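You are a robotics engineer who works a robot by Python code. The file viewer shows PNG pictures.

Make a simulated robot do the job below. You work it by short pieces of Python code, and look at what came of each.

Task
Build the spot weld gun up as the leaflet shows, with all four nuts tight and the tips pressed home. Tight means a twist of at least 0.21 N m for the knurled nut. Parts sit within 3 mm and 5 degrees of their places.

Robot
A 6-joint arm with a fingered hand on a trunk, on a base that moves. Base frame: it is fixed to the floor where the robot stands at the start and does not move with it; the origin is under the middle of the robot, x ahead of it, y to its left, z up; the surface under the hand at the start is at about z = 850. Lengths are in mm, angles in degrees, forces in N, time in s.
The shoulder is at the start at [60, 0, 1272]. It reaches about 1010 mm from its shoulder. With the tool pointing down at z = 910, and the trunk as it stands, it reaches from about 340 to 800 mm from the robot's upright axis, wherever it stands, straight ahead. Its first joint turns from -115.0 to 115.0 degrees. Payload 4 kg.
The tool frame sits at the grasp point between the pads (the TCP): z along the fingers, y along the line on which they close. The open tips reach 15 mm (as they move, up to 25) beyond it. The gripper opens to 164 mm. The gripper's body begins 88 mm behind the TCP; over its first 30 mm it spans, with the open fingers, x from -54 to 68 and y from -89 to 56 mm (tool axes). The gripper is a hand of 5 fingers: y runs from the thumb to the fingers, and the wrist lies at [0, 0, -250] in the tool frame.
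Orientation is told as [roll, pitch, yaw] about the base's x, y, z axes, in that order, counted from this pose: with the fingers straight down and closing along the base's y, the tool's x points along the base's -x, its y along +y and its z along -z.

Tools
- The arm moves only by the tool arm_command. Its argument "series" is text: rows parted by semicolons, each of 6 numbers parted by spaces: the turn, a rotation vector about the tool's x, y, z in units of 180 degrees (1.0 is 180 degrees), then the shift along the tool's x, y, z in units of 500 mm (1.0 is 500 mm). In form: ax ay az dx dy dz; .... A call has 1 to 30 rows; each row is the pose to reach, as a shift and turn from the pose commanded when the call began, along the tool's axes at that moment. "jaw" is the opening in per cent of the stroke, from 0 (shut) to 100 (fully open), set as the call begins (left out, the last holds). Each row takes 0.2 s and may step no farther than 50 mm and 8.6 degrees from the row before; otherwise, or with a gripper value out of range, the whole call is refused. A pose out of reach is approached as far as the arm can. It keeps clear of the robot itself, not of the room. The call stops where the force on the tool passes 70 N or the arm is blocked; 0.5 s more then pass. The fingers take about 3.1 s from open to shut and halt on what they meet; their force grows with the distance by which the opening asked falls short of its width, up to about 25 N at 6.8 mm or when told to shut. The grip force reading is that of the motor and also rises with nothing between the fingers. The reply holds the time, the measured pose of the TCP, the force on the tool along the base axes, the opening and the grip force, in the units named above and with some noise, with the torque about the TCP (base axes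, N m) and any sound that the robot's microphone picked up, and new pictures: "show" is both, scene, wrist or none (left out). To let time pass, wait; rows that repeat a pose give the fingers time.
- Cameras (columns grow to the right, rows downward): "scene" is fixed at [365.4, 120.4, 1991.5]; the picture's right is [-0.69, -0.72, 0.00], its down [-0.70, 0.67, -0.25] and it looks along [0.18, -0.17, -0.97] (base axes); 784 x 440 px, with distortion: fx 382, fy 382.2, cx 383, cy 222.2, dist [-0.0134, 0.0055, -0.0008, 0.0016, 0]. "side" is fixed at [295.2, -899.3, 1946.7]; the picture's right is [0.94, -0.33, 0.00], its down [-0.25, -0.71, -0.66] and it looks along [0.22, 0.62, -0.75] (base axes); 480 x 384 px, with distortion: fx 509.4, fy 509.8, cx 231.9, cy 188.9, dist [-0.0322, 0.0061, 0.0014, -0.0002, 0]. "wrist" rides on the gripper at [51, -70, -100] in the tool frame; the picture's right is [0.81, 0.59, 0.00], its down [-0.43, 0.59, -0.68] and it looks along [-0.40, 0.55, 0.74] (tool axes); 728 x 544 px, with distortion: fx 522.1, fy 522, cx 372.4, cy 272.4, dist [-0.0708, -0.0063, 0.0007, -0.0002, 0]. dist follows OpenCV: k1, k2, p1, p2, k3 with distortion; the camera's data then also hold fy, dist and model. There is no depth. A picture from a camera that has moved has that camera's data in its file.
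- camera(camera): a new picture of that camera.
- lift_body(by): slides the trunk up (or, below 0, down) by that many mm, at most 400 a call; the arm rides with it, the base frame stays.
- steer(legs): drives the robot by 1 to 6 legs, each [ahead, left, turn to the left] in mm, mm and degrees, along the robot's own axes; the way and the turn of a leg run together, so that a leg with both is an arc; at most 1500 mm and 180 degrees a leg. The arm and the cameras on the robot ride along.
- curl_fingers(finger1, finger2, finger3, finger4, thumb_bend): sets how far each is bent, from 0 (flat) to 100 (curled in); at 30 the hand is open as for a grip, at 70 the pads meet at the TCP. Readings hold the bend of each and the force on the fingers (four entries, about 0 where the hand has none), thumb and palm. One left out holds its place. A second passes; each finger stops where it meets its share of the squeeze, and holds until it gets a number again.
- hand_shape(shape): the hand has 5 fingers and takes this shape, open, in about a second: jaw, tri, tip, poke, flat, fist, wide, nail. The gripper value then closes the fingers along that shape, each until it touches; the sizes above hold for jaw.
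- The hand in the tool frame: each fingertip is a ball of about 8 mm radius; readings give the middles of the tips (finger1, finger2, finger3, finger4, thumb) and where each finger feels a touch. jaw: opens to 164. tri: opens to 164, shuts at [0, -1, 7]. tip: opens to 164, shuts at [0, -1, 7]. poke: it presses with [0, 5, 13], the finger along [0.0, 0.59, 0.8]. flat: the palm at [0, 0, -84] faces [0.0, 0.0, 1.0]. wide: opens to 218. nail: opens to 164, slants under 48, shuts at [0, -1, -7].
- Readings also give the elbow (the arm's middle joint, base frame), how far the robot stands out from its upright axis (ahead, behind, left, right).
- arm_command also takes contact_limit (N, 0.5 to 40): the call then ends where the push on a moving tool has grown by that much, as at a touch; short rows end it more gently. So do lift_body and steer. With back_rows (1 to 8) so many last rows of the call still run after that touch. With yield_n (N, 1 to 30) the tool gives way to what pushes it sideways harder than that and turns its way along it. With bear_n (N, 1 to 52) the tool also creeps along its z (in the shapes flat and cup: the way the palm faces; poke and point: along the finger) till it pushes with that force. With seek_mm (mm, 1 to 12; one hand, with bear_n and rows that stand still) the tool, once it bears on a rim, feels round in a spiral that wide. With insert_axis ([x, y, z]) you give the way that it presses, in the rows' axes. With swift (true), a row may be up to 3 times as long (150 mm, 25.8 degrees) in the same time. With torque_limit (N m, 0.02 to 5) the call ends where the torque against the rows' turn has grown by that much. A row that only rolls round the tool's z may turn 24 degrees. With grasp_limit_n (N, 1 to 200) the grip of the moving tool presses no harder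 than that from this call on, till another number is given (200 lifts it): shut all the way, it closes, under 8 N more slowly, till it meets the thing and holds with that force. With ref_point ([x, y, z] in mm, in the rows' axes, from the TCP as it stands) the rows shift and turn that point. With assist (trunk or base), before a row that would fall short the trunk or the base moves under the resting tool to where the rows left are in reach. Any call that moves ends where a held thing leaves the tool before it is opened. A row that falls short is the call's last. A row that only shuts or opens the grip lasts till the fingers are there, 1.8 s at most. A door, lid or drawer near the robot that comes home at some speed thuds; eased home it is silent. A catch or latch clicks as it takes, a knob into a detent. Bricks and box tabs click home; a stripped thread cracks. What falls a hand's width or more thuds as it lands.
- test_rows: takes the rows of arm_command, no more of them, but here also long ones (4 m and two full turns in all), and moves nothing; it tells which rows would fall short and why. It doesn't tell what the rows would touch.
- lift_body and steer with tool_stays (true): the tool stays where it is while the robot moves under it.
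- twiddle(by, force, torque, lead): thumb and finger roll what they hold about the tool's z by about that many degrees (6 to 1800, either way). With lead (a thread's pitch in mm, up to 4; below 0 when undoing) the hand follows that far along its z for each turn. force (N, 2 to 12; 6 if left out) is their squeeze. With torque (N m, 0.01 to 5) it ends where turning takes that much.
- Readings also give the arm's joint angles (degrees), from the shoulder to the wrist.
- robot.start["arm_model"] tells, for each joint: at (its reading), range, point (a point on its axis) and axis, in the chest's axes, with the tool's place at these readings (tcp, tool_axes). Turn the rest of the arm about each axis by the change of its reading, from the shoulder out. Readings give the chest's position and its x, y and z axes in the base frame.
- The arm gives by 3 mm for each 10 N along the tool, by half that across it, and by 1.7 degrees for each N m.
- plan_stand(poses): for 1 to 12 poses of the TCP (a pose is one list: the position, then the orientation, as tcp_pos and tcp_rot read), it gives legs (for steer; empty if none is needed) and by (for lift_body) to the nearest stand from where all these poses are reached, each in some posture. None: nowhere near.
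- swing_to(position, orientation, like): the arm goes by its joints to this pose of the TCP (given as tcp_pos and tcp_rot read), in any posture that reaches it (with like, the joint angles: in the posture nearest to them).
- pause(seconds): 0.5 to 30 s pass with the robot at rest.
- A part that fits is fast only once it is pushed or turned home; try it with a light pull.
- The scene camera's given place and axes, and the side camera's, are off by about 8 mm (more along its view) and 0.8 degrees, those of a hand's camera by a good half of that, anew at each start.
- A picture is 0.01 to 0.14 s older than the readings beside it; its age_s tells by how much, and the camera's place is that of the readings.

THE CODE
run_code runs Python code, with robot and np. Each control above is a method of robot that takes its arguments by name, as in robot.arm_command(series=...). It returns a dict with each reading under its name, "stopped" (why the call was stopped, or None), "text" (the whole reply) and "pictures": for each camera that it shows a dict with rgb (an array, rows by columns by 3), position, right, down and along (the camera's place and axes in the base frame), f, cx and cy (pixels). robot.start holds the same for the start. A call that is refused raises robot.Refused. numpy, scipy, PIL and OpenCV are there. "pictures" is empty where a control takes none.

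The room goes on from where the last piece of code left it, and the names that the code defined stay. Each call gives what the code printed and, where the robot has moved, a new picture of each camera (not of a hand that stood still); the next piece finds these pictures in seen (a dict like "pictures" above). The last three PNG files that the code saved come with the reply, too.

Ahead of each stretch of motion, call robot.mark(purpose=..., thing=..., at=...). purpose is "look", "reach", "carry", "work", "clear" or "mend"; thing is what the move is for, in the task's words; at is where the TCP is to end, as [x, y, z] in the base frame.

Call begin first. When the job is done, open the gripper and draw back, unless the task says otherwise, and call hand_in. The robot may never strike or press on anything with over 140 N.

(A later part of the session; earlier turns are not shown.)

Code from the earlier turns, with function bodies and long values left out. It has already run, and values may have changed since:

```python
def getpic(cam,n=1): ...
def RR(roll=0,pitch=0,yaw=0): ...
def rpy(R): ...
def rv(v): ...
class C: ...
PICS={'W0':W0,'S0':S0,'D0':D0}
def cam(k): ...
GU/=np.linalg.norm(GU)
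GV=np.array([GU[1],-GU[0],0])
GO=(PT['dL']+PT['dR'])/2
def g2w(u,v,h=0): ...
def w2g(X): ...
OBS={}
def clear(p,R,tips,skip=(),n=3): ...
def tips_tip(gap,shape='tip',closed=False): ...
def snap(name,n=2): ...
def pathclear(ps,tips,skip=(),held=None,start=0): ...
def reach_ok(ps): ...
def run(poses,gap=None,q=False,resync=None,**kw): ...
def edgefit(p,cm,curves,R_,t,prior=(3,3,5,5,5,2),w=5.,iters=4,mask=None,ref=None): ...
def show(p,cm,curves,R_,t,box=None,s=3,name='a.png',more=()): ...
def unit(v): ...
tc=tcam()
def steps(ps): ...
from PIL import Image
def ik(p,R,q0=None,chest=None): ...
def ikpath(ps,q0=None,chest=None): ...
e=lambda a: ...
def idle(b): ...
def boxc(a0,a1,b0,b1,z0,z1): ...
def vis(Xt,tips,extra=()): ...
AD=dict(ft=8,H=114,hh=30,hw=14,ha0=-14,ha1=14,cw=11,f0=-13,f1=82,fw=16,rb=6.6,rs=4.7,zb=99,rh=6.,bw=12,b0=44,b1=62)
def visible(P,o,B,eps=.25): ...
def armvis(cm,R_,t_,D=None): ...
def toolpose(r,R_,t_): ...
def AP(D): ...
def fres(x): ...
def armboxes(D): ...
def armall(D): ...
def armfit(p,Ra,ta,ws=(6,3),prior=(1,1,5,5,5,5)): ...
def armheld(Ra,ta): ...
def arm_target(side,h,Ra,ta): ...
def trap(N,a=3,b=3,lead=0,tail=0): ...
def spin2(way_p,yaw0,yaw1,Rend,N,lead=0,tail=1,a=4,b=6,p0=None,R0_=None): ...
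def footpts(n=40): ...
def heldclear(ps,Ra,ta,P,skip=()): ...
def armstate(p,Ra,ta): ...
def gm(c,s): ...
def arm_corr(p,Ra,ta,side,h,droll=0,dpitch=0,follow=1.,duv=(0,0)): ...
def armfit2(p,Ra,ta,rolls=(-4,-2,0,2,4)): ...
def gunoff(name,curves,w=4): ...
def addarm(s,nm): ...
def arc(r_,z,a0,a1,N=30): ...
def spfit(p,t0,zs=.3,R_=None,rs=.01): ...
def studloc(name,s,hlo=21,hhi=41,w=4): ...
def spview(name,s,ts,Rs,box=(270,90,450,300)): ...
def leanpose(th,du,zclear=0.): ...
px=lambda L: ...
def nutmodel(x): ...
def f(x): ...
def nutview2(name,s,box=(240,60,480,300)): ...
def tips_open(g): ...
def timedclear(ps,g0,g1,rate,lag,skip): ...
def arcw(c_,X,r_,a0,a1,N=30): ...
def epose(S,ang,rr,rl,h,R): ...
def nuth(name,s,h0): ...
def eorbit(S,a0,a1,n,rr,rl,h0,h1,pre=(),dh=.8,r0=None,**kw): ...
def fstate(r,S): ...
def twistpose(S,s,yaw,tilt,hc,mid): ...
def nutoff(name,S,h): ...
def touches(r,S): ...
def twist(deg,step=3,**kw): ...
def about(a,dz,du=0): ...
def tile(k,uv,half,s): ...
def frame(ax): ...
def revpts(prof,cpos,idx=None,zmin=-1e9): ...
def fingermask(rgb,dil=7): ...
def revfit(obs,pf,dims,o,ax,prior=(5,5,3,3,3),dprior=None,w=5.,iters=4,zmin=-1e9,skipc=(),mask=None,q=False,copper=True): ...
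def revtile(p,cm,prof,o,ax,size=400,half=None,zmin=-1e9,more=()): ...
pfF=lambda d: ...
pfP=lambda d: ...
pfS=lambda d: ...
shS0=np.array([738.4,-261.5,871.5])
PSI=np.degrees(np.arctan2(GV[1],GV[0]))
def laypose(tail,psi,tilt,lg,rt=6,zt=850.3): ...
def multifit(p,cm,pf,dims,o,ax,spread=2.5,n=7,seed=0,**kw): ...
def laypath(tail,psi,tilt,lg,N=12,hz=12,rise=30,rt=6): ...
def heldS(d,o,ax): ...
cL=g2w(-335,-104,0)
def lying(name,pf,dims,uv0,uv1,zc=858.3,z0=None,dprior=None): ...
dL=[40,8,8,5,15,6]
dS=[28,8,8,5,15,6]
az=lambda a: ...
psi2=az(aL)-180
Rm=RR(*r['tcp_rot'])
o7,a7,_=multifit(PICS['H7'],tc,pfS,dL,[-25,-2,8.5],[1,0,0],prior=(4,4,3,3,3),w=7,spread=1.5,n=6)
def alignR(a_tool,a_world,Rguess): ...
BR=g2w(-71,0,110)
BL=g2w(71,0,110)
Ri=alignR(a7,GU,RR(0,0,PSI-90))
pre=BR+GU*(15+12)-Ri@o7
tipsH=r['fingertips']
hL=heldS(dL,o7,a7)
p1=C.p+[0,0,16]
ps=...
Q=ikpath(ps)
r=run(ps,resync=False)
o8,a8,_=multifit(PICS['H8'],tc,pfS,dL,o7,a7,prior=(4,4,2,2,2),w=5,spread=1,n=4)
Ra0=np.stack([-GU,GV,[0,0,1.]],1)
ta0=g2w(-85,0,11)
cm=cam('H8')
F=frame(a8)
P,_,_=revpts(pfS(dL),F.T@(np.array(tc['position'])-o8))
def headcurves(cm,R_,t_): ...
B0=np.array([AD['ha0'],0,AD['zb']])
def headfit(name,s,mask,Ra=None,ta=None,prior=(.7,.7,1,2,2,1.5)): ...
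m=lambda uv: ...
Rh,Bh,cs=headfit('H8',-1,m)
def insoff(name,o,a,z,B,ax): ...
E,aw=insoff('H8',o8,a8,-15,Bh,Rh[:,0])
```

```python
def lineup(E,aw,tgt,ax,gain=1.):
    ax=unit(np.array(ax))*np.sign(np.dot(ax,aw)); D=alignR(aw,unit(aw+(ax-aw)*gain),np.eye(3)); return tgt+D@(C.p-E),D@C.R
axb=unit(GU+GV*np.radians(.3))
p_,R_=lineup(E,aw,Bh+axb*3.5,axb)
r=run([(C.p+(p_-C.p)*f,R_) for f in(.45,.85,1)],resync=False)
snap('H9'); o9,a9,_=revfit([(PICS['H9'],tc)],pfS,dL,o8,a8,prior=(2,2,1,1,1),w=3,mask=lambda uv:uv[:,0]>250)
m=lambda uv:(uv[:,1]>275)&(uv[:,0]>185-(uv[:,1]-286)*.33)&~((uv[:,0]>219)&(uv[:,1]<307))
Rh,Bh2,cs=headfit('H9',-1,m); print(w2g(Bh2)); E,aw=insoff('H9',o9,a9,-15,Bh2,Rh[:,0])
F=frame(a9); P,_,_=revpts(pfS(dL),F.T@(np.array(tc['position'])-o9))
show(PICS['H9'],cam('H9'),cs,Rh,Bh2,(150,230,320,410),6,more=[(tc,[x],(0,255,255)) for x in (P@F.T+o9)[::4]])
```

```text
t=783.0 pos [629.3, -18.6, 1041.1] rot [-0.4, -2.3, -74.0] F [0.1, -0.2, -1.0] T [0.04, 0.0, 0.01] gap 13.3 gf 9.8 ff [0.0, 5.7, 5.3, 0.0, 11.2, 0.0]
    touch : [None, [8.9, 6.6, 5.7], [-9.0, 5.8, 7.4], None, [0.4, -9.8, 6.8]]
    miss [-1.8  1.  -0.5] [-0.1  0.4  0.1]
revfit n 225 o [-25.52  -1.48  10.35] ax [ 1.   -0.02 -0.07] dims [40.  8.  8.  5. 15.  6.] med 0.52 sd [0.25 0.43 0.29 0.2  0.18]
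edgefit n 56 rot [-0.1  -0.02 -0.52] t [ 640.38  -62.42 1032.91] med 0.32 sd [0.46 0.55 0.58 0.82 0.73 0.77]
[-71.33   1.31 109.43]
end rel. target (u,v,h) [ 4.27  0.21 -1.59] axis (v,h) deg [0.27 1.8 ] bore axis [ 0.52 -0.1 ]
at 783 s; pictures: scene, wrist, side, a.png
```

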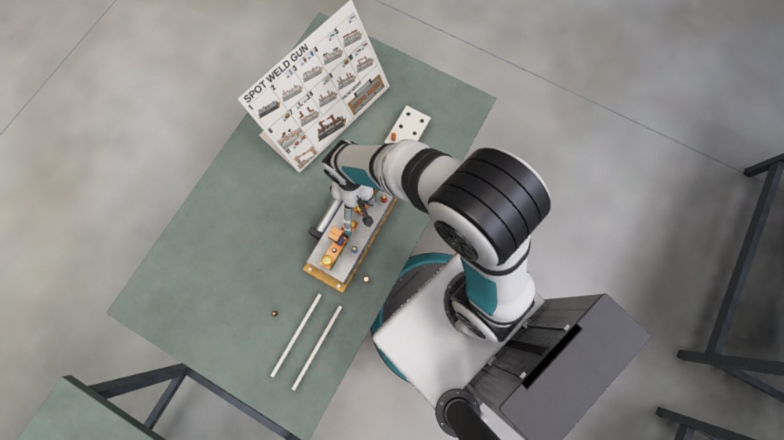

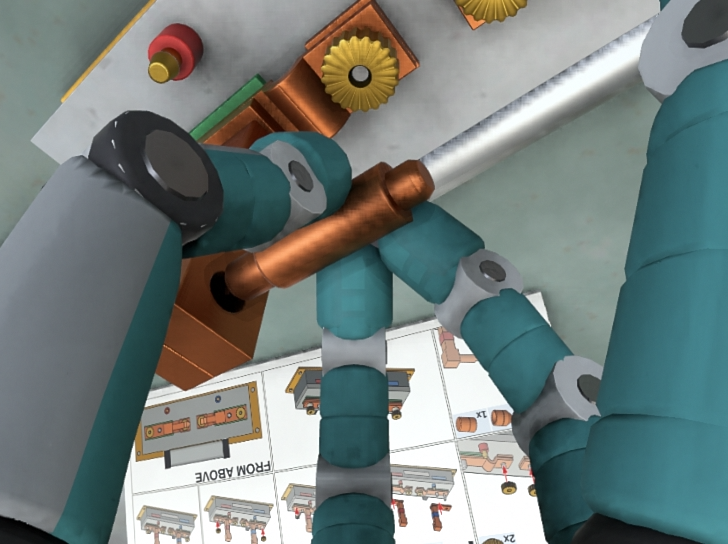

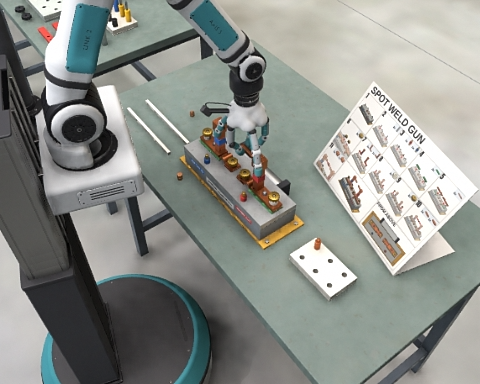

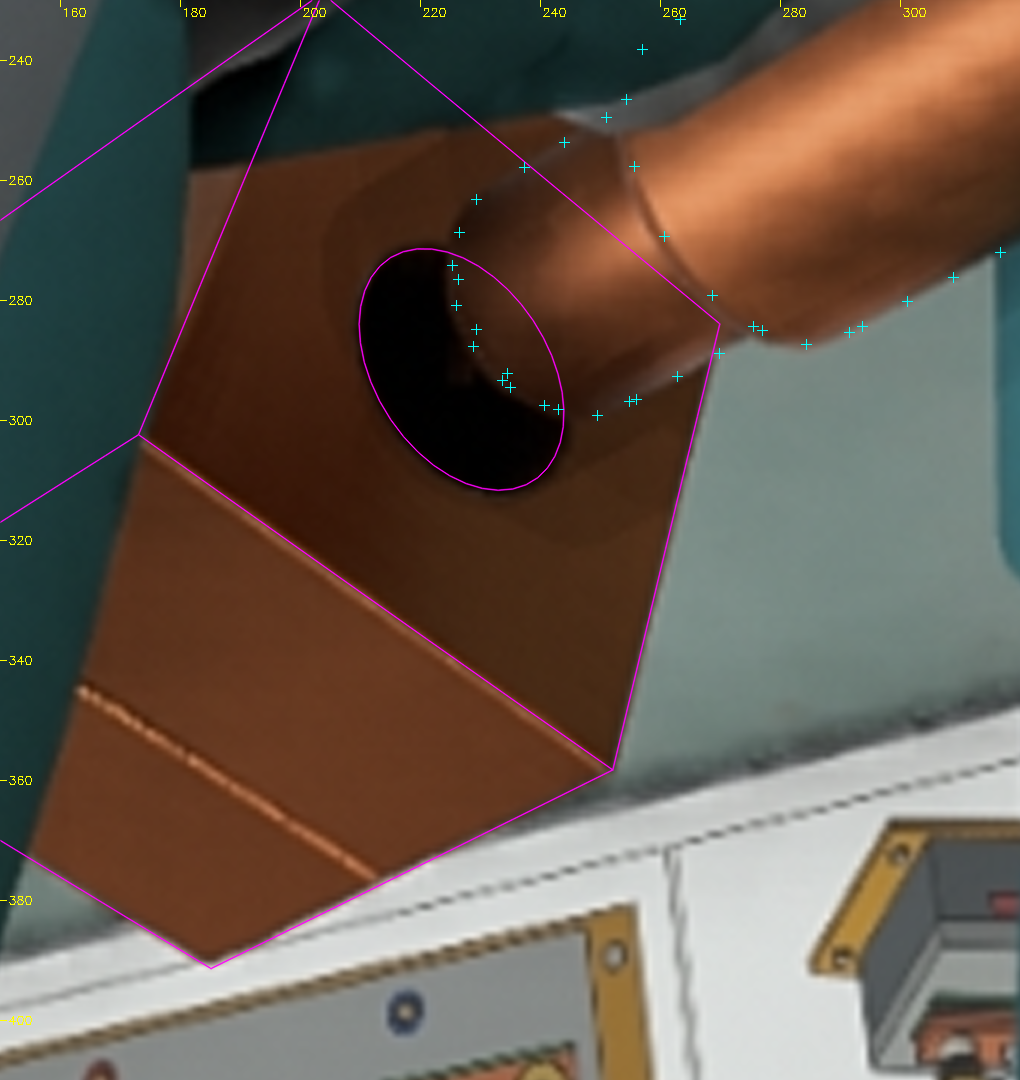

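```python
p_,R_=lineup(E,aw,Bh2+axb*2.5-[0,0,.1],axb)
ps=[(p_-axb*x,R_) for x in(0,1.5,3.5,6,9,12,15,17.5)]
r=run(ps,contact_limit=4,resync=False); print(r['stopped']); print(w2g(np.array(r['tcp_pos'])),w2g(C.p),'F(u,v,h)',np.round([np.dot(r['ft_force'],GU),np.dot(r['ft_force'],GV),r['ft_force'][2]],1))
snap('H10')
```

```text
t=785.3 pos [635.5, -35.4, 1040.6] rot [0.1, -4.2, -74.0] F [-0.3, 0.1, 1.6] T [0.01, 0.02, 0.0] gap 13.2 gf 10.4 ff [0.1, 6.0, 5.5, 0.1, 12.1, 0.0]
   STOPPED: stopped in row 8: the force on the tool changed by as much as was asked; the commanded pose now lies on the row's line, as far along as the tool got
    touch : [None, [9.0, 5.3, 6.2], [-9.3, 6.2, 6.9], None, [0.3, -9.9, 7.4]]
    heard : snap
    miss [-1.   2.4 -1.2] [-0.1 -0.1  0.2]
stopped in row 8: the force on the tool changed by as much as was asked; the commanded pose now lies on the row's line, as far along as the tool got
[-44.08   4.63 117.12] [-44.05   4.88 118.31] F(u,v,h) [ 0.2 -0.3  1.6]
at 785 s; pictures: scene, wrist, side
```

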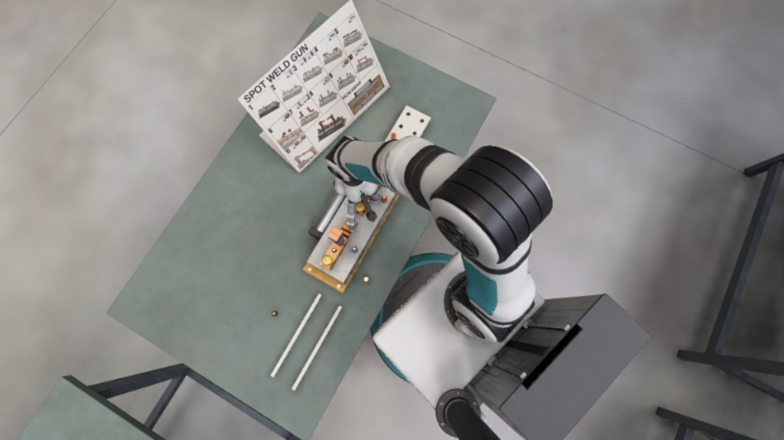

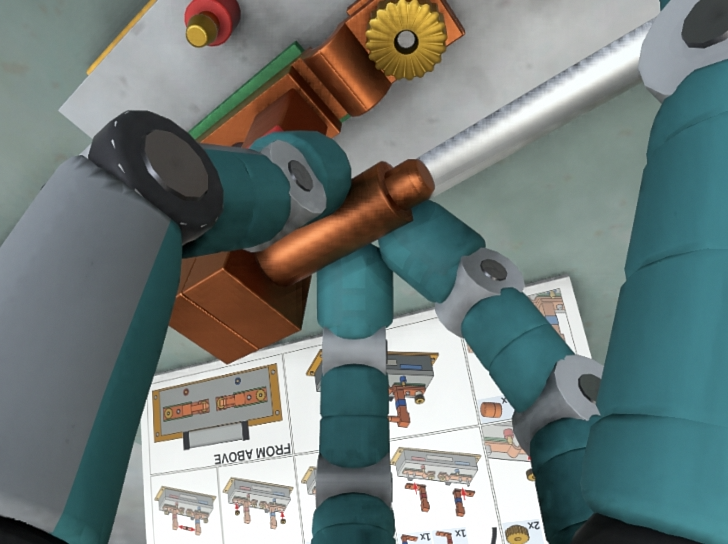

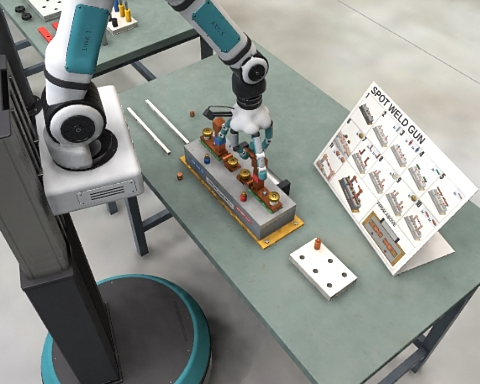

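```python
Fg=lambda r:np.round([np.dot(r['ft_force'],GU),np.dot(r['ft_force'],GV),r['ft_force'][2]],1)
o10,a10,_=revfit([(PICS['H10'],tc)],pfS,dL,o9,a9,prior=(2,2,1,1,1),w=3,mask=lambda uv:uv[:,0]>255,zmin=0)
m=lambda uv:(uv[:,1]>255)&(uv[:,0]>185-(uv[:,1]-286)*.33)&~((uv[:,0]>240)&(uv[:,1]<290))
Rh,Bh3,cs=headfit('H10',-1,m); E,aw=insoff('H10',o10,a10,0,Bh3,Rh[:,0])
robot.mark(purpose='work',thing='long shank',at=[float(x) for x in C.p])
p0=C.p.copy()
r=run([(p0-axb*x,C.R) for x in(1.2,2.4,2.4)],resync=False); print(Fg(r))
r=run([(p0+axb*x,C.R) for x in(0,1.4,1.4)],resync=False); print(Fg(r))
snap('H11'); o11,a11,_=revfit([(PICS['H11'],tc)],pfS,dL,o10,a10,prior=(2,2,1,1,1),w=4,mask=lambda uv:uv[:,0]>255,zmin=0)
Rh,Bh3,cs=headfit('H11',-1,m); E,aw=insoff('H11',o11,a11,0,Bh3,Rh[:,0])
```

```text
revfit n 216 o [-24.96  -1.39  10.74] ax [ 0.99 -0.04 -0.11] dims [40.  8.  8.  5. 15.  6.] med 0.47 sd [0.27 0.46 0.24 0.18 0.2 ]
edgefit n 45 rot [-0.04 -0.04 -0.63] t [ 640.78  -61.24 1032.09] med 0.18 sd [0.35 0.5  0.51 0.62 0.5  0.61]
end rel. target (u,v,h) [ 0.6   0.68 -0.38] axis (v,h) deg [-0.96  2.05] bore axis [ 0.63 -0.05]
t=786.1 pos [635.5, -35.7, 1040.4] rot [0.1, -4.2, -74.0] F [-0.6, 2.9, 2.8] T [0.05, 0.02, -0.02] gap 13.0 gf 9.9 ff [0.0, 5.7, 6.5, 0.1, 12.6, 0.1]
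    touch : [None, [9.6, 6.2, 6.2], [-9.1, 6.8, 7.3], None, [-0.1, -10.2, 6.8]]
    miss [-0.9  1.9 -1.4] [-0.1 -0.1  0.2]
[2.9 0.3 2.8]
t=786.9 pos [635.4, -35.0, 1040.4] rot [0.1, -4.2, -74.0] F [0.5, -3.1, 2.7] T [0.03, 0.04, 0.03] gap 13.0 gf 10.4 ff [0.1, 5.9, 6.8, 0.0, 13.0, 0.0]
    touch : [None, [9.2, 6.2, 6.3], [-9.1, 6.6, 7.4], None, [0.1, -9.6, 6.7]]
    miss [ 0.1 -1.  -1.4] [-0.1 -0.1  0.2]
[-3.1 -0.4  2.7]
revfit n 199 o [-25.51  -1.37  10.81] ax [ 0.99 -0.03 -0.1 ] dims [40.  8.  8.  5. 15.  6.] med 0.44 sd [0.26 0.41 0.24 0.19 0.2 ]
edgefit n 46 rot [ 0.01 -0.03 -0.45] t [ 640.71  -61.22 1032.03] med 0.13 sd [0.33 0.48 0.45 0.62 0.49 0.6 ]
end rel. target (u,v,h) [ 0.42  0.79 -0.54] axis (v,h) deg [-0.66  1.56] bore axis [0.45 0.  ]
at 787 s; pictures: scene, wrist, side
```

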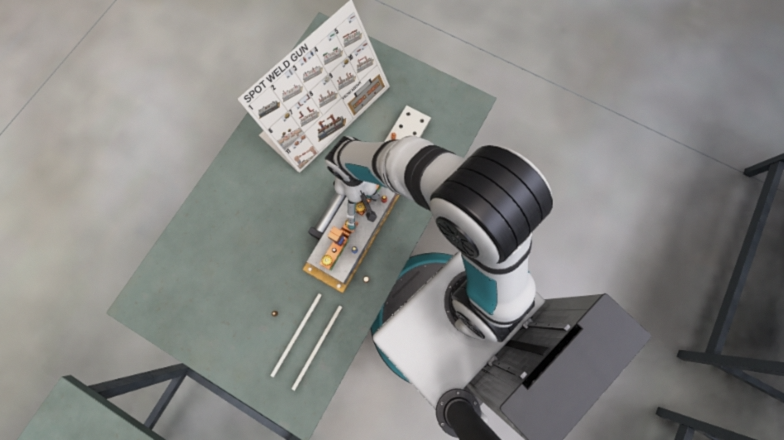

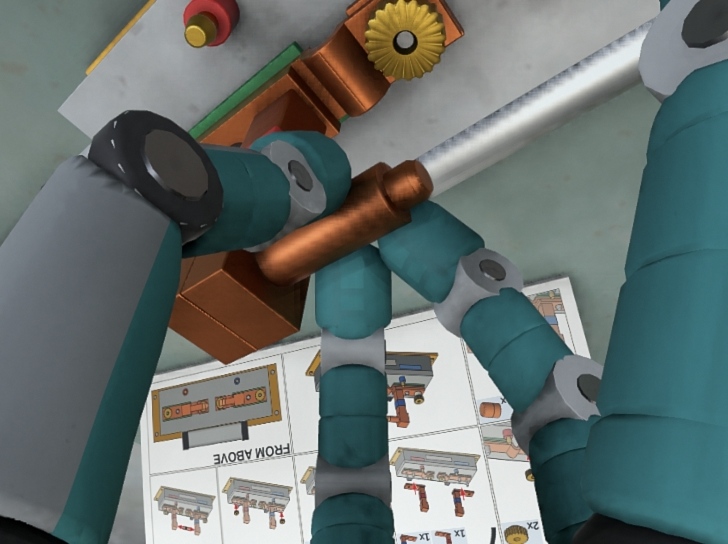

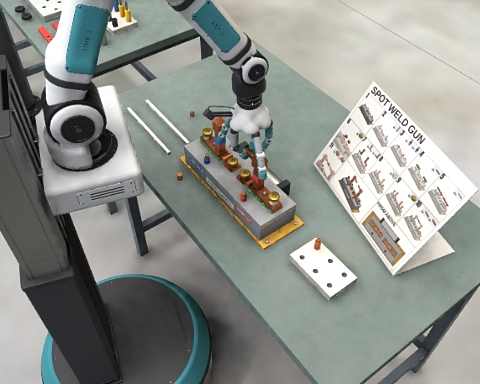

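```python
print([ (k,OBS[k]) for k in('Rhead',)])
zb=GO[2]+109.6
OBS['shR']=('b',g2w(-47,0.5,0)[:2],PSI,8,24,zb-8,zb+8)
for psi1 in(-165,-185,-200):
    tail=cL-e(90+psi1)*35; pl,Rl=laypose(tail,psi1,40,34); q0=ik(shS0+[0,0,25],RR(0,0,psi1),ik(shS0+[0,0,25],RR(0,0,-130))[0])[0]
    print(psi1,q0.round(),ik(pl,Rl,q0)[0].round(),clear(pl,Rl,tips_tip(42)))
psi1=-185; Rg=RR(0,0,psi1); pg=shS0+[1,0,19]-Rg@np.array([0,-.3,6.3]); hov=pg+[0,0,12]
p1=C.p+[0,0,22]
ps=[(C.p,C.R),(C.p+[0,0,8],C.R),(p1,C.R)]+spin2([p1+[0,0,35],p1+[0,0,35]-GU*130,hov+[0,0,110]+GU*10,hov+[0,0,30],hov],rpy(C.R)[2],psi1,Rg,17,lead=0,tail=2,a=3,b=5,p0=p1,R0_=C.R)
print(steps(ps),pathclear(ps,tips_tip(34)),pathclear(ps,tips_tip(34),start=3))
```

```text
[('Rhead', ('b', array([643.47, -76.82]), np.float64(17.203882023695428), 14, 15, np.float64(1018.9842075898828), np.float64(1048.6842075898828)))]
-165 [25. 51.  0. 97. -0. 33. 50.] [48. 67.  0. 75. 18. 75. 17.] [(6.1, 'table', 'f2.2'), (17.4, 'shS2', 'f1.2'), (18.9, 'shS', 'f1.2')]
-185 [25. 51.  0. 97. -0. 33. 70.] [52. 64.  0. 83. 28. 67. 24.] [(6.1, 'table', 'f2.2'), (36.9, 'tray', 'f1.2'), (45.8, 'shS', 'f1.2')]
-200 [25. 51.  0. 97. -0. 33. 85.] [54. 61.  0. 90. 37. 61. 28.] [(6.1, 'table', 'f2.2'), (36.9, 'tray', 'f1.2'), (75.4, 'shS', 'f1.2')]
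(np.float64(28.3), np.float64(8.7)) [(4.1, 'shR', 'f5.2', 0), (5.3, 'Lhead', 'f1.2', 0), (8.2, 'Rhead', 'f3.2', 2), (8.3, 'shS', 'f3.2', 19)] [(8.3, 'shS', 'f3.2', 19), (10.9, 'shS2', 'f3.2', 18), (11.4, 'Rhead', 'f3.2', 3), (13.5, 'shR', 'f5.2', 3)]
at 787 s; pictures: none, as the robot has not moved
```

```python
C.p=np.array(C.last['tcp_pos'],float)+axb*.5
p1=C.p+[0,0,22]
ps1=[(C.p-axb*.8,C.R),(C.p+[0,0,8],C.R),(p1,C.R)]; ps2=spin2([p1+[0,0,35],p1+[0,0,35]-GU*130,hov+[0,0,110]+GU*10,hov+[0,0,30],hov],rpy(C.R)[2],psi1,Rg,18,lead=0,tail=2,a=2,b=5,p0=p1,R0_=C.R)
reach_ok(ps1+ps2)
robot.mark(purpose='clear',thing='long shank',at=[float(x) for x in p1])
r=run(ps1,gap=34,resync=False)
if not r['stopped']:
    snap('H12',1)
    robot.mark(purpose='reach',thing='short shank',at=[float(x) for x in pg])
    r=run(ps2,resync=False)
    snap('H13'); Rm=RR(*r['tcp_rot']); pm=np.array(r['tcp_pos'])
    o_,a_,_=multifit(PICS['H13'],tc,pfS,dS,Rm.T@(shS0+[1,0,-.5]-pm),[0,0,-1],prior=(1,1,3,3,2),zmin=-.01,w=7)
    print(pm+Rm@o_); Image.fromarray(np.hstack([revtile(PICS['H13'],tc,pfS(dS),o_,a_,544,zmin=-.01),PICS['H12']['rgb']])).save('a.png')
```

```text
t=789.1 pos [635.2, -33.8, 1063.8] rot [0.1, -4.2, -74.0] F [0.1, -0.2, 0.2] T [-0.01, -0.01, 0.0] gap 33.6 gf 0.0 ff [0.0, 0.0, 0.0, 0.0, 0.1, 0.1]
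    miss [-0.1  0.7  1.4] [-0.1 -0.1  0.2]
t=793.6 pos [738.8, -261.9, 910.2] rot [0.0, -0.1, 175.2] F [0.7, -0.1, -1.8] T [-0.01, 0.01, 0.02] gap 33.6 gf 0.0 ff [0.0, 0.0, 0.1, 0.0, 0.0, 0.1]
    miss [-0.6 -0.1  1.4] [0.  0.1 0.2]
revfit n 353 o [ 0.17 -1.26 36.71] ax [ 0.01 -0.02 -1.  ] dims [28.  8.  8.  5. 15.  6.] med 0.49 sd [0.21 0.21 0.15 0.17 0.41]
[ 739.01 -260.66  873.49]
at 794 s; pictures: scene, wrist, side, a.png
```

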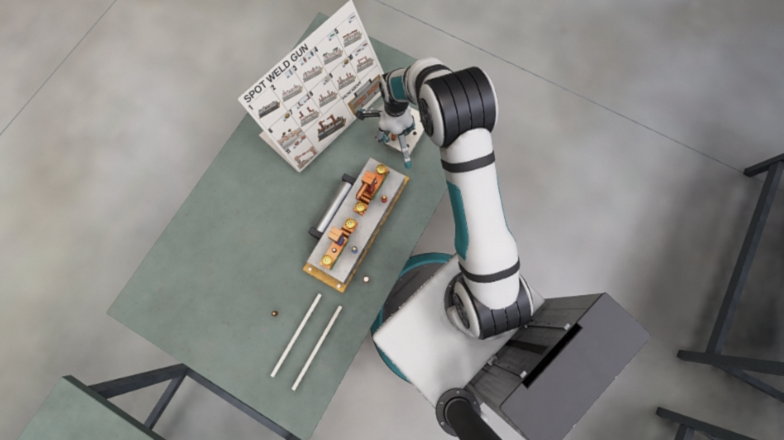

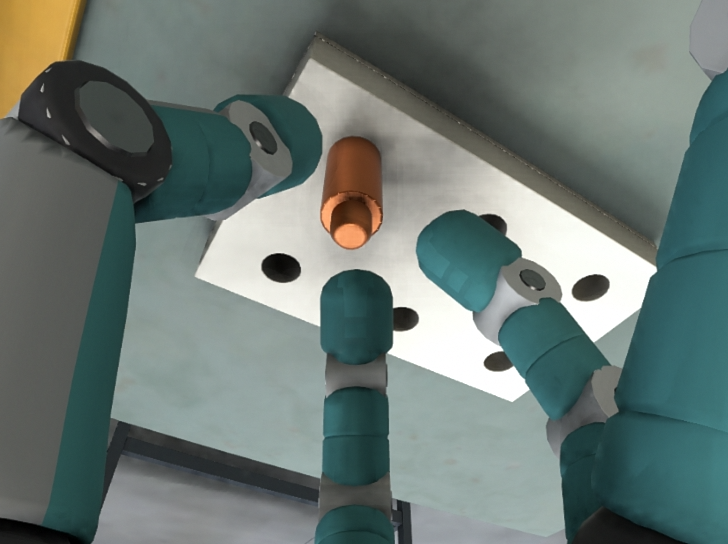

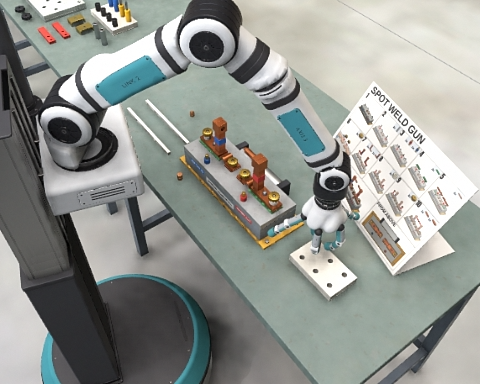

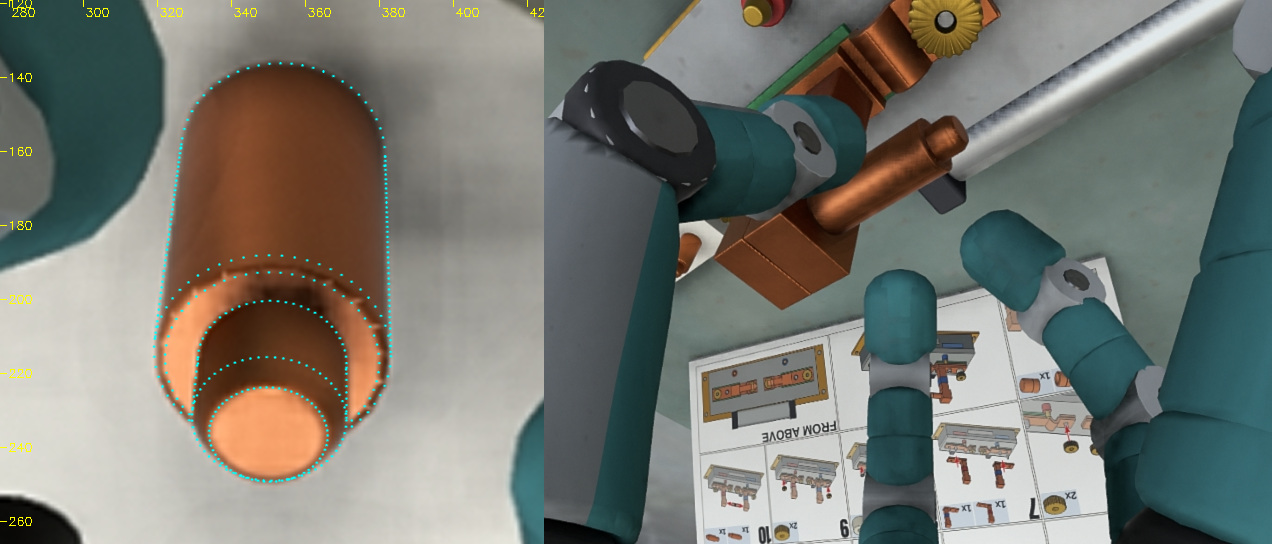

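```python
dl=Rm@np.array([.1,-1.0,11.7])
r=run([(C.p+dl*f,C.R) for f in(.4,.85,1)],resync=False)
r=run([(C.p,C.R)],gap=0,grasp_limit_n=8,resync=False); print(r['fingertips'])
snap('H14'); o2,a2,_=multifit(PICS['H14'],tc,pfS,dS,[0,0,25.5],[0,0,-1],prior=(2,2,2,2,2),zmin=-.01,w=5,spread=1,n=5)
tipsH=r['fingertips']; hS=heldS(dS,o2,a2); OBS.pop('shS');OBS.pop('shS2')
lg=o2[2]+15-6.3; tailS=cL-e(90+psi1)*35
def laypath(tail,psi,tilt,lg,N=12,hz=12,rise=26,rt=6,y0=None):
    pl,Rl=laypose(tail,psi,tilt,lg,rt); p1=C.p+[0,0,rise]; h_=pl+[0,0,hz]
    ps=[(C.p+[0,0,z],C.R) for z in(4,11,19,rise)]
    ps+=spin2([p1+[0,0,14],(p1+h_)/2+[0,0,32],h_+[0,0,22],h_],psi if y0 is None else y0,psi,Rl,N,lead=0,tail=1,a=2,b=4,p0=p1,R0_=C.R)
    return ps,pl,Rl
ps,pl,Rl=laypath(tailS,psi1,40,lg,N=11,hz=9); print(lg,steps(ps),pathclear(ps,tipsH,held=hS,start=4))
```

```text
t=794.5 pos [738.8, -261.7, 898.1] rot [0.0, 0.0, 175.2] F [-0.6, 0.2, -0.6] T [-0.02, -0.05, 0.04] gap 33.6 gf 0.0 ff [0.1, 0.0, 0.1, 0.1, 0.0, 0.0]
    miss [-0.7 -0.9  1. ] [0.  0.  0.2]
t=796.2 pos [738.3, -260.7, 898.3] rot [0.0, -0.1, 175.2] F [0.0, 1.1, 1.1] T [0.01, 0.0, -0.01] gap 12.1 gf 8.4 ff [0.0, 4.8, 4.5, 0.0, 7.4, 0.0]
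    mean force : [0.02, -0.09, 0.09]
    touch : [None, [5.0, 7.1, 7.0], [-5.3, 7.0, 5.8], None, [0.0, -7.7, 5.6]]
    miss [-1.2  0.1  1.2] [0.  0.1 0.2]
[[103.1, -33.1, -1.9], [8.1, 12.5, 7.3], [-9.4, 12.5, 6.5], [-104.4, -33.6, -2.5], [0.5, -11.6, 6.1]]
revfit n 211 o [ 0.03 -0.13 24.19] ax [ 0.02 -0.01 -1.  ] dims [28.  8.  8.  5. 15.  6.] med 0.49 sd [0.32 0.27 0.2  0.34 0.62]
32.885964510076676 (np.float64(19.7), np.float64(5.2)) [(10.6, 'table', 'held', 14), (13.2, 'tray', 'held', 4), (31.6, 'gun', 'f4.2', 4), (83.0, 'gunplate', 'held', 4)]
at 796 s; pictures: scene, wrist, side
```

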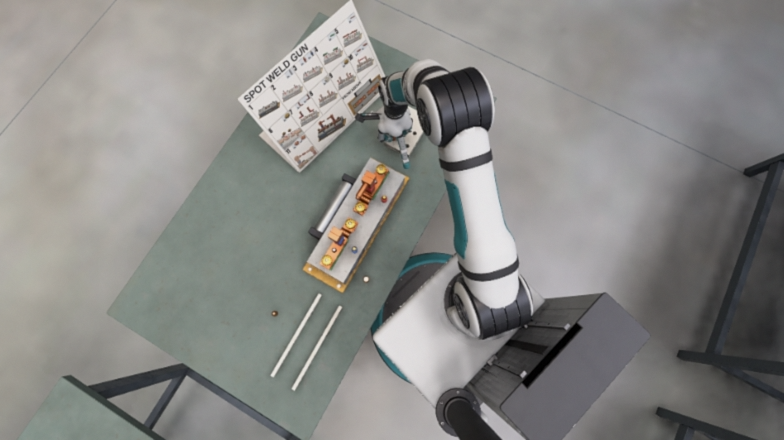

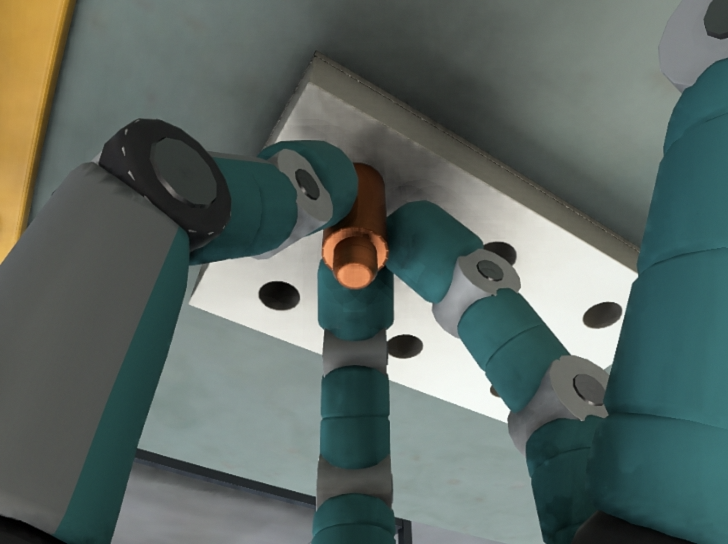

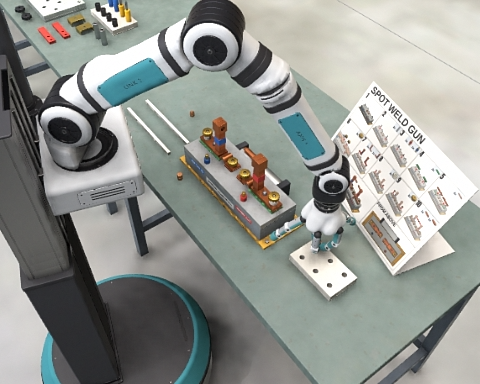

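```python
ps,pl,Rl=laypath(tailS,psi1,40,lg,N=11,hz=6); reach_ok(ps)
robot.mark(purpose='carry',thing='short shank',at=[float(x) for x in pl])
r=run(ps,resync=False)
snap('H15'); o3,a3,d3=multifit(PICS['H15'],tc,pfS,dS,o2,a2,prior=(3,3,2,2,2),w=5,spread=1,n=4)
Rm=RR(*r['tcp_rot']); pm=np.array(r['tcp_pos']); aw=Rm@a3; te=pm+Rm@(o3-a3*15); low=te[2]-5.5*np.hypot(*aw[:2]); print(te,aw,low)
```

```text
t=799.6 pos [619.6, -330.2, 890.9] rot [-40.1, -0.1, 175.3] F [0.9, 0.1, -0.8] T [-0.01, 0.03, 0.0] gap 12.0 gf 8.1 ff [0.0, 4.4, 4.5, 0.0, 6.9, 0.1]
    touch : [None, [5.2, 7.0, 5.8], [-5.2, 6.9, 5.6], None, [-0.1, -7.0, 5.7]]
    miss [0.6 1.1 0.9] [0.1 0.1 0.3]
revfit n 202 o [ 0.21  0.05 23.71] ax [ 0.02 -0.03 -1.  ] dims [28.  8.  8.  5. 15.  6.] med 0.53 sd [0.25 0.23 0.2  0.29 0.59]
[ 621.48 -305.71  860.99] [-0.03 -0.62  0.78] 857.5692480690324
at 800 s; pictures: scene, wrist, side
```

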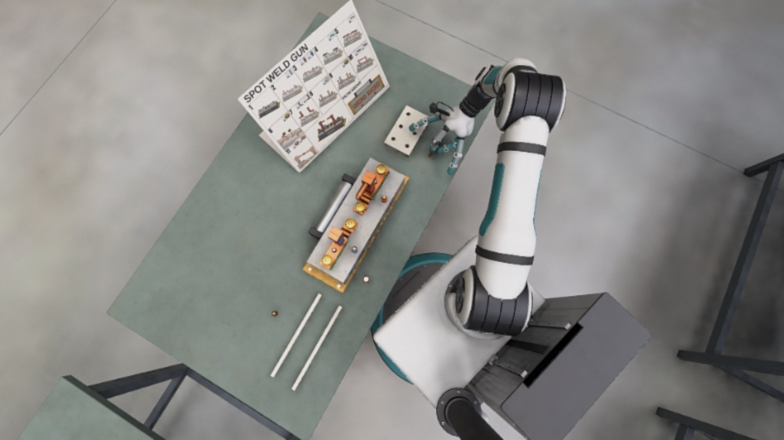

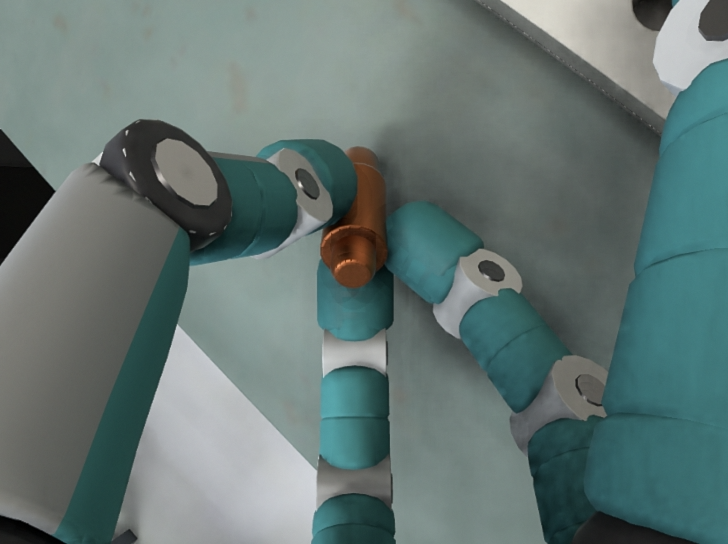

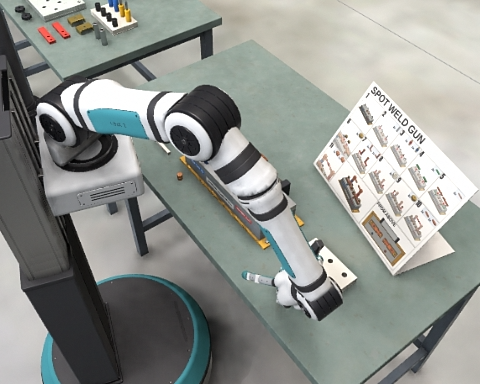

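```python
dz=low-850.5
r=run([(C.p-[0,0,dz*f],C.R) for f in(.45,.85,1)],resync=False)
ld=e(90+psi1)
r=run([(C.p+ld*a,C.R) for a in(1,2,2,2,2)],gap=42,resync=False)
getpic('wrist',1); snap('H16')
```

```text
t=801.1 pos [619.6, -331.3, 885.0] rot [-40.0, -0.2, 175.4] F [-0.4, -1.0, 0.1] T [0.0, 0.03, -0.01] gap 12.0 gf 8.1 ff [0.0, 4.6, 4.5, 0.1, 7.3, 0.0]
    touch : [None, [5.2, 7.2, 6.2], [-5.1, 7.6, 6.0], None, [0.1, -7.0, 5.8]]
    miss [0.6 0.  2.1] [0.  0.2 0.4]
t=802.6 pos [618.2, -333.9, 882.7] rot [-40.0, -0.2, 175.3] F [-1.0, -0.5, -0.7] T [0.03, -0.01, 0.01] gap 43.1 gf 0.0 ff [0.0, 0.0, 0.1, 0.1, 0.0, 0.1]
    mean force : [0.3, -0.28, -0.09]
    miss [-0.6 -0.6 -0.2] [0.  0.2 0.3]
at 803 s; pictures: scene, wrist, side
```

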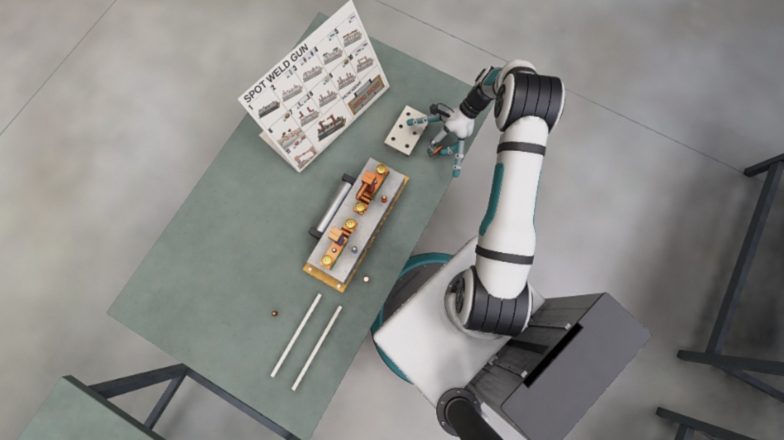

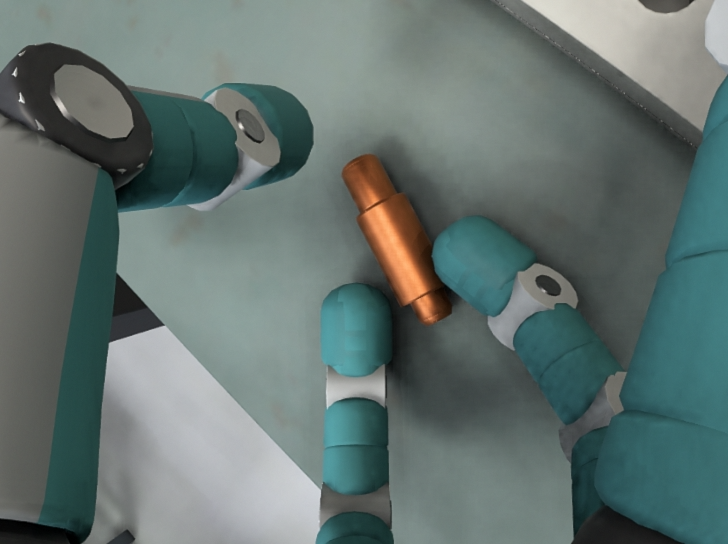

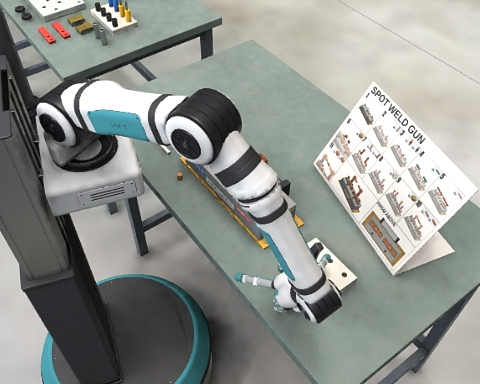

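```python
oS,aS,_=lying('H16',pfS,dS,(361,161),(436,316))
OBS['shS']=('b',(oS+aS*10.5)[:2],az(aS),25.5,8,850.3,866.3)
psi2=az(aS); R2=RR(0,0,psi2); pg=oS+aS*19-R2@np.array([0,-1.6,0]); pg[2]=866.8; hov=pg+[0,0,9]; print(psi2)
p1=C.p+[0,0,9]
ps=[(C.p+[0,0,3],C.R),(p1,C.R)]+spin2([p1+[0,0,14],(C.p+hov)/2+[0,0,28],hov+[0,0,26],hov],psi1,psi2,R2,17,lead=0,tail=2,a=.6,b=2.5,p0=p1,R0_=C.R)
print(steps(ps),pathclear(ps,tips_tip(42)),pathclear(ps,tips_tip(42),start=2)); reach_ok(ps)
assert pathclear(ps,tips_tip(42),start=2)[0][0]>1 and abs(psi2+95)<15
robot.mark(purpose='reach',thing='short shank',at=[float(x) for x in pg])
r=run(ps,resync=False)
snap('H17'); oS2,aS2,_=multifit(PICS['H17'],cam('H17'),pfS,dS,oS,aS,prior=(4,4,3,3,3),w=7,spread=2,n=6)
Image.fromarray(revtile(PICS['H17'],cam('H17'),pfS(dS),oS2,aS2,600)).save('a.png')
Rm=RR(*r['tcp_rot']); pm=np.array(r['tcp_pos']); print(Rm.T@(oS2+aS2*19-pm),Rm.T@aS2)
```

```text
revfit n 282 o [ 619.72 -325.02  854.94] ax [-0.06 -1.   -0.02] dims [28.  8.  8.  5. 15.  6.] med 0.61 sd [0.32 0.69 0.26 0.1  0.05]
-93.20373808571077
(np.float64(6.0), np.float64(7.8)) [(-0.3, 'shS', 'f2.2', 0), (5.1, 'table', 'f2.2', 0), (23.5, 'tray', 'f2.1', 11)] [(2.1, 'shS', 'f2.2', 2), (10.6, 'table', 'f5.2', 18), (23.5, 'tray', 'f2.1', 11)]
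t=806.7 pos [620.3, -342.3, 877.1] rot [-0.1, 0.0, -93.2] F [-0.3, 0.3, -0.3] T [0.01, 0.01, 0.01] gap 42.7 gf 0.0 ff [0.1, 0.0, 0.0, 0.0, 0.0, 0.0]
    miss [0.  1.8 1.3] [0.  0.1 0. ]
revfit n 387 o [ 620.52 -324.87  857.37] ax [-0.08 -1.   -0.01] dims [28.  8.  8.  5. 15.  6.] med 0.28 sd [0.18 0.31 0.24 0.13 0.07]
[-1.58 -1.12 19.84] [-1.   -0.02  0.01]
at 807 s; pictures: scene, wrist, side, a.png
```

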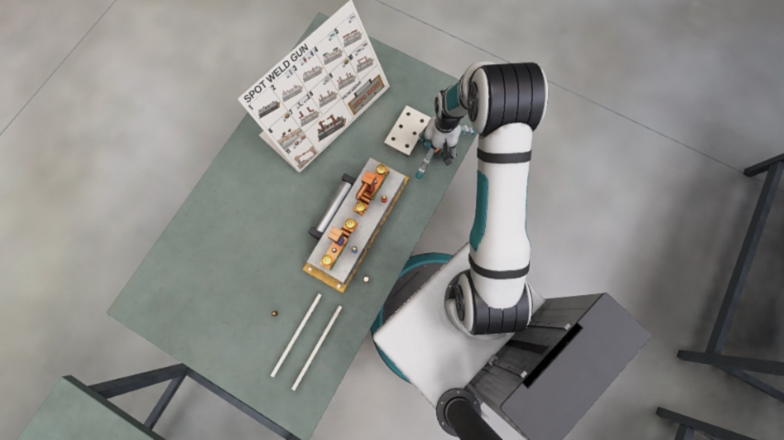

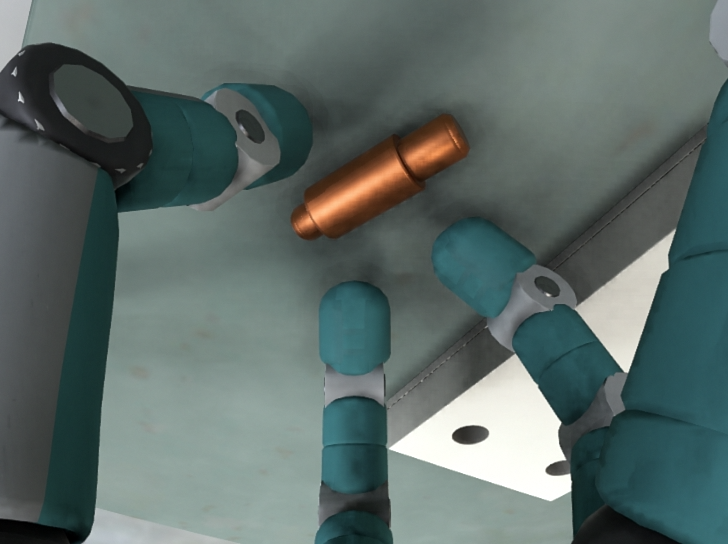

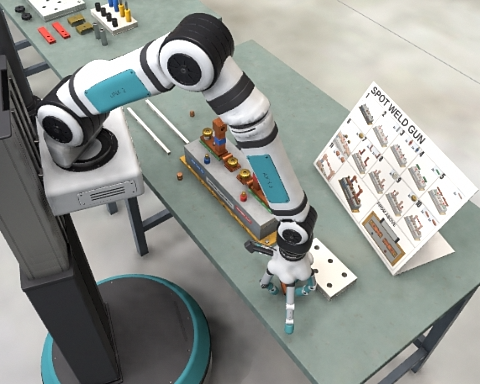

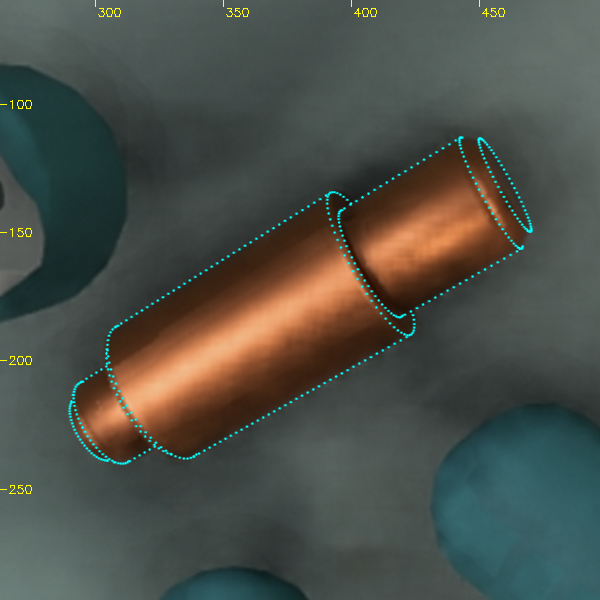

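```python
dl=Rm@np.array([-1.3,.4,0]); dl[2]=0
r=run([(C.p+dl*f-[0,0,z],C.R) for f,z in[(.6,4.5),(1,8.8),(1,10.2),(1,10.2)]],resync=False)
snap('H18',1); o_,a_,_=multifit(PICS['H18'],tc,pfS,dS,[19,-1.5,8.7],[-1,0,0],prior=(4,4,3,3,3),w=6,spread=1,n=4)
print(o_+a_*19)
```

```text
t=807.6 pos [621.3, -344.5, 866.4] rot [-0.1, 0.0, -93.2] F [1.0, -0.2, 0.0] T [0.01, 0.02, 0.03] gap 42.7 gf 0.1 ff [0.0, 0.0, 0.1, 0.1, 0.0, 0.0]
    miss [0.7 0.9 0.8] [0.  0.1 0. ]
revfit n 388 o [19.1  -1.23 10.  ] ax [-1.   -0.02  0.01] dims [28.  8.  8.  5. 15.  6.] med 0.44 sd [0.18 0.28 0.22 0.13 0.07]
[ 0.1  -1.63 10.15]
at 808 s; pictures: scene, wrist, side
```

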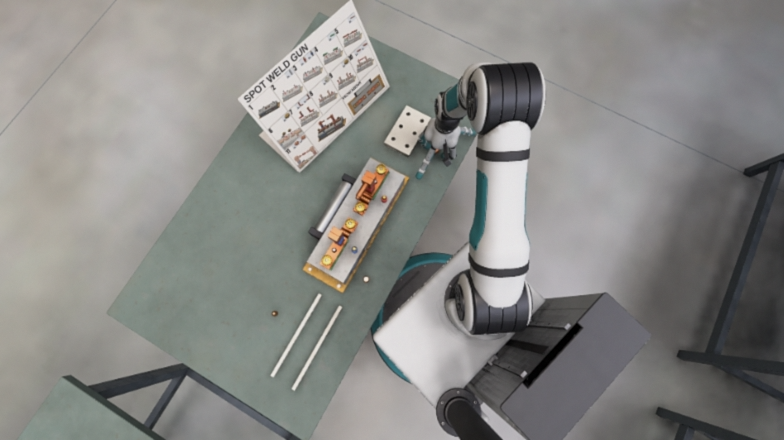

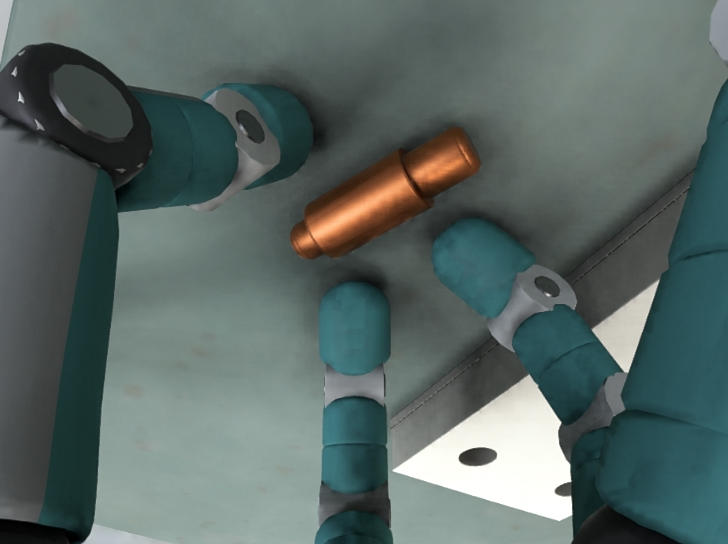

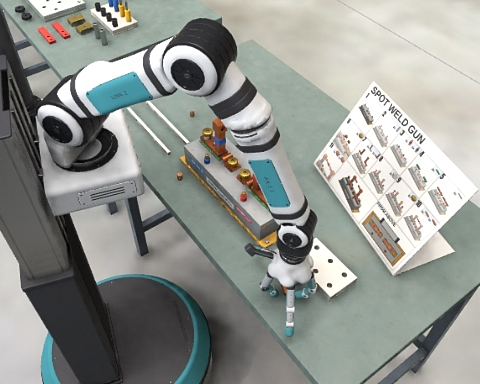

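```python
r=run([(C.p-[0,0,1.1],C.R)]*2,gap=0,grasp_limit_n=10,resync=False); print(r['fingertips'])
snap('H19'); o7,a7,_=multifit(PICS['H19'],tc,pfS,dS,[19,-1.5,8.8],[-1,0,0],prior=(4,4,3,3,3),w=6,spread=1.2,n=6)
Image.fromarray(revtile(PICS['H19'],tc,pfS(dS),o7,a7,600)).save('a.png')
OBS.pop('shS',None)
Ri=alignR(a7,-GU,RR(0,0,PSI-90)); pre=BL-GU*(15+10)-Ri@o7
tipsH=r['fingertips']; hS=heldS(dS,o7,a7)
p1=C.p+[0,0,16]
ps=[(C.p+[0,0,5],C.R),(p1,C.R)]+spin2([p1+[0,0,90],pre-GU*260-GV*100-[0,0,10],pre-GV*95+[0,0,8],pre-GV*30+[0,0,2],pre],psi2,PSI-90,Ri,18,lead=1,tail=5,a=3,b=6,p0=p1,R0_=C.R)
print(steps(ps),pathclear(ps,tipsH,held=hS,start=2),w2g(pre)); print(clear(BL-Ri@o7,Ri,tipsH))
```

```text
t=808.5 pos [620.0, -345.7, 865.5] rot [0.0, 0.0, -93.2] F [0.9, 0.0, 0.8] T [0.02, -0.02, -0.02] gap 25.5 gf 0.1 ff [0.1, 0.8, 0.1, 0.0, 0.0, 0.0]
    touch : [None, [11.4, 15.7, 16.0], None, None, None]
    miss [-0.6 -0.3  1. ] [ 0. -0.  0.]
[[112.2, -37.0, -11.5], [12.3, 16.4, 5.5], [-13.5, 18.1, 5.6], [-112.4, -36.2, -10.2], [0.9, -20.5, 5.7]]
revfit n 345 o [19.56 -0.83  8.92] ax [-1.   -0.02  0.  ] dims [28.  8.  8.  5. 15.  6.] med 0.47 sd [0.2  0.29 0.22 0.13 0.07]
(np.float64(36.8), np.float64(2.2)) [(9.0, 'Lhead', 'held', 18), (10.5, 'Rhead', 'f4.2', 19), (15.7, 'shR', 'f3.1', 16), (15.7, 'table', 'held', 2)] [ 26.49   1.24 118.98]
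[(-1.3, 'Lhead', 'f2.2'), (12.5, 'Lcol', 'f2.2'), (12.7, 'Rhead', 'f4.2')]
at 808 s; pictures: scene, wrist, side, a.png
```

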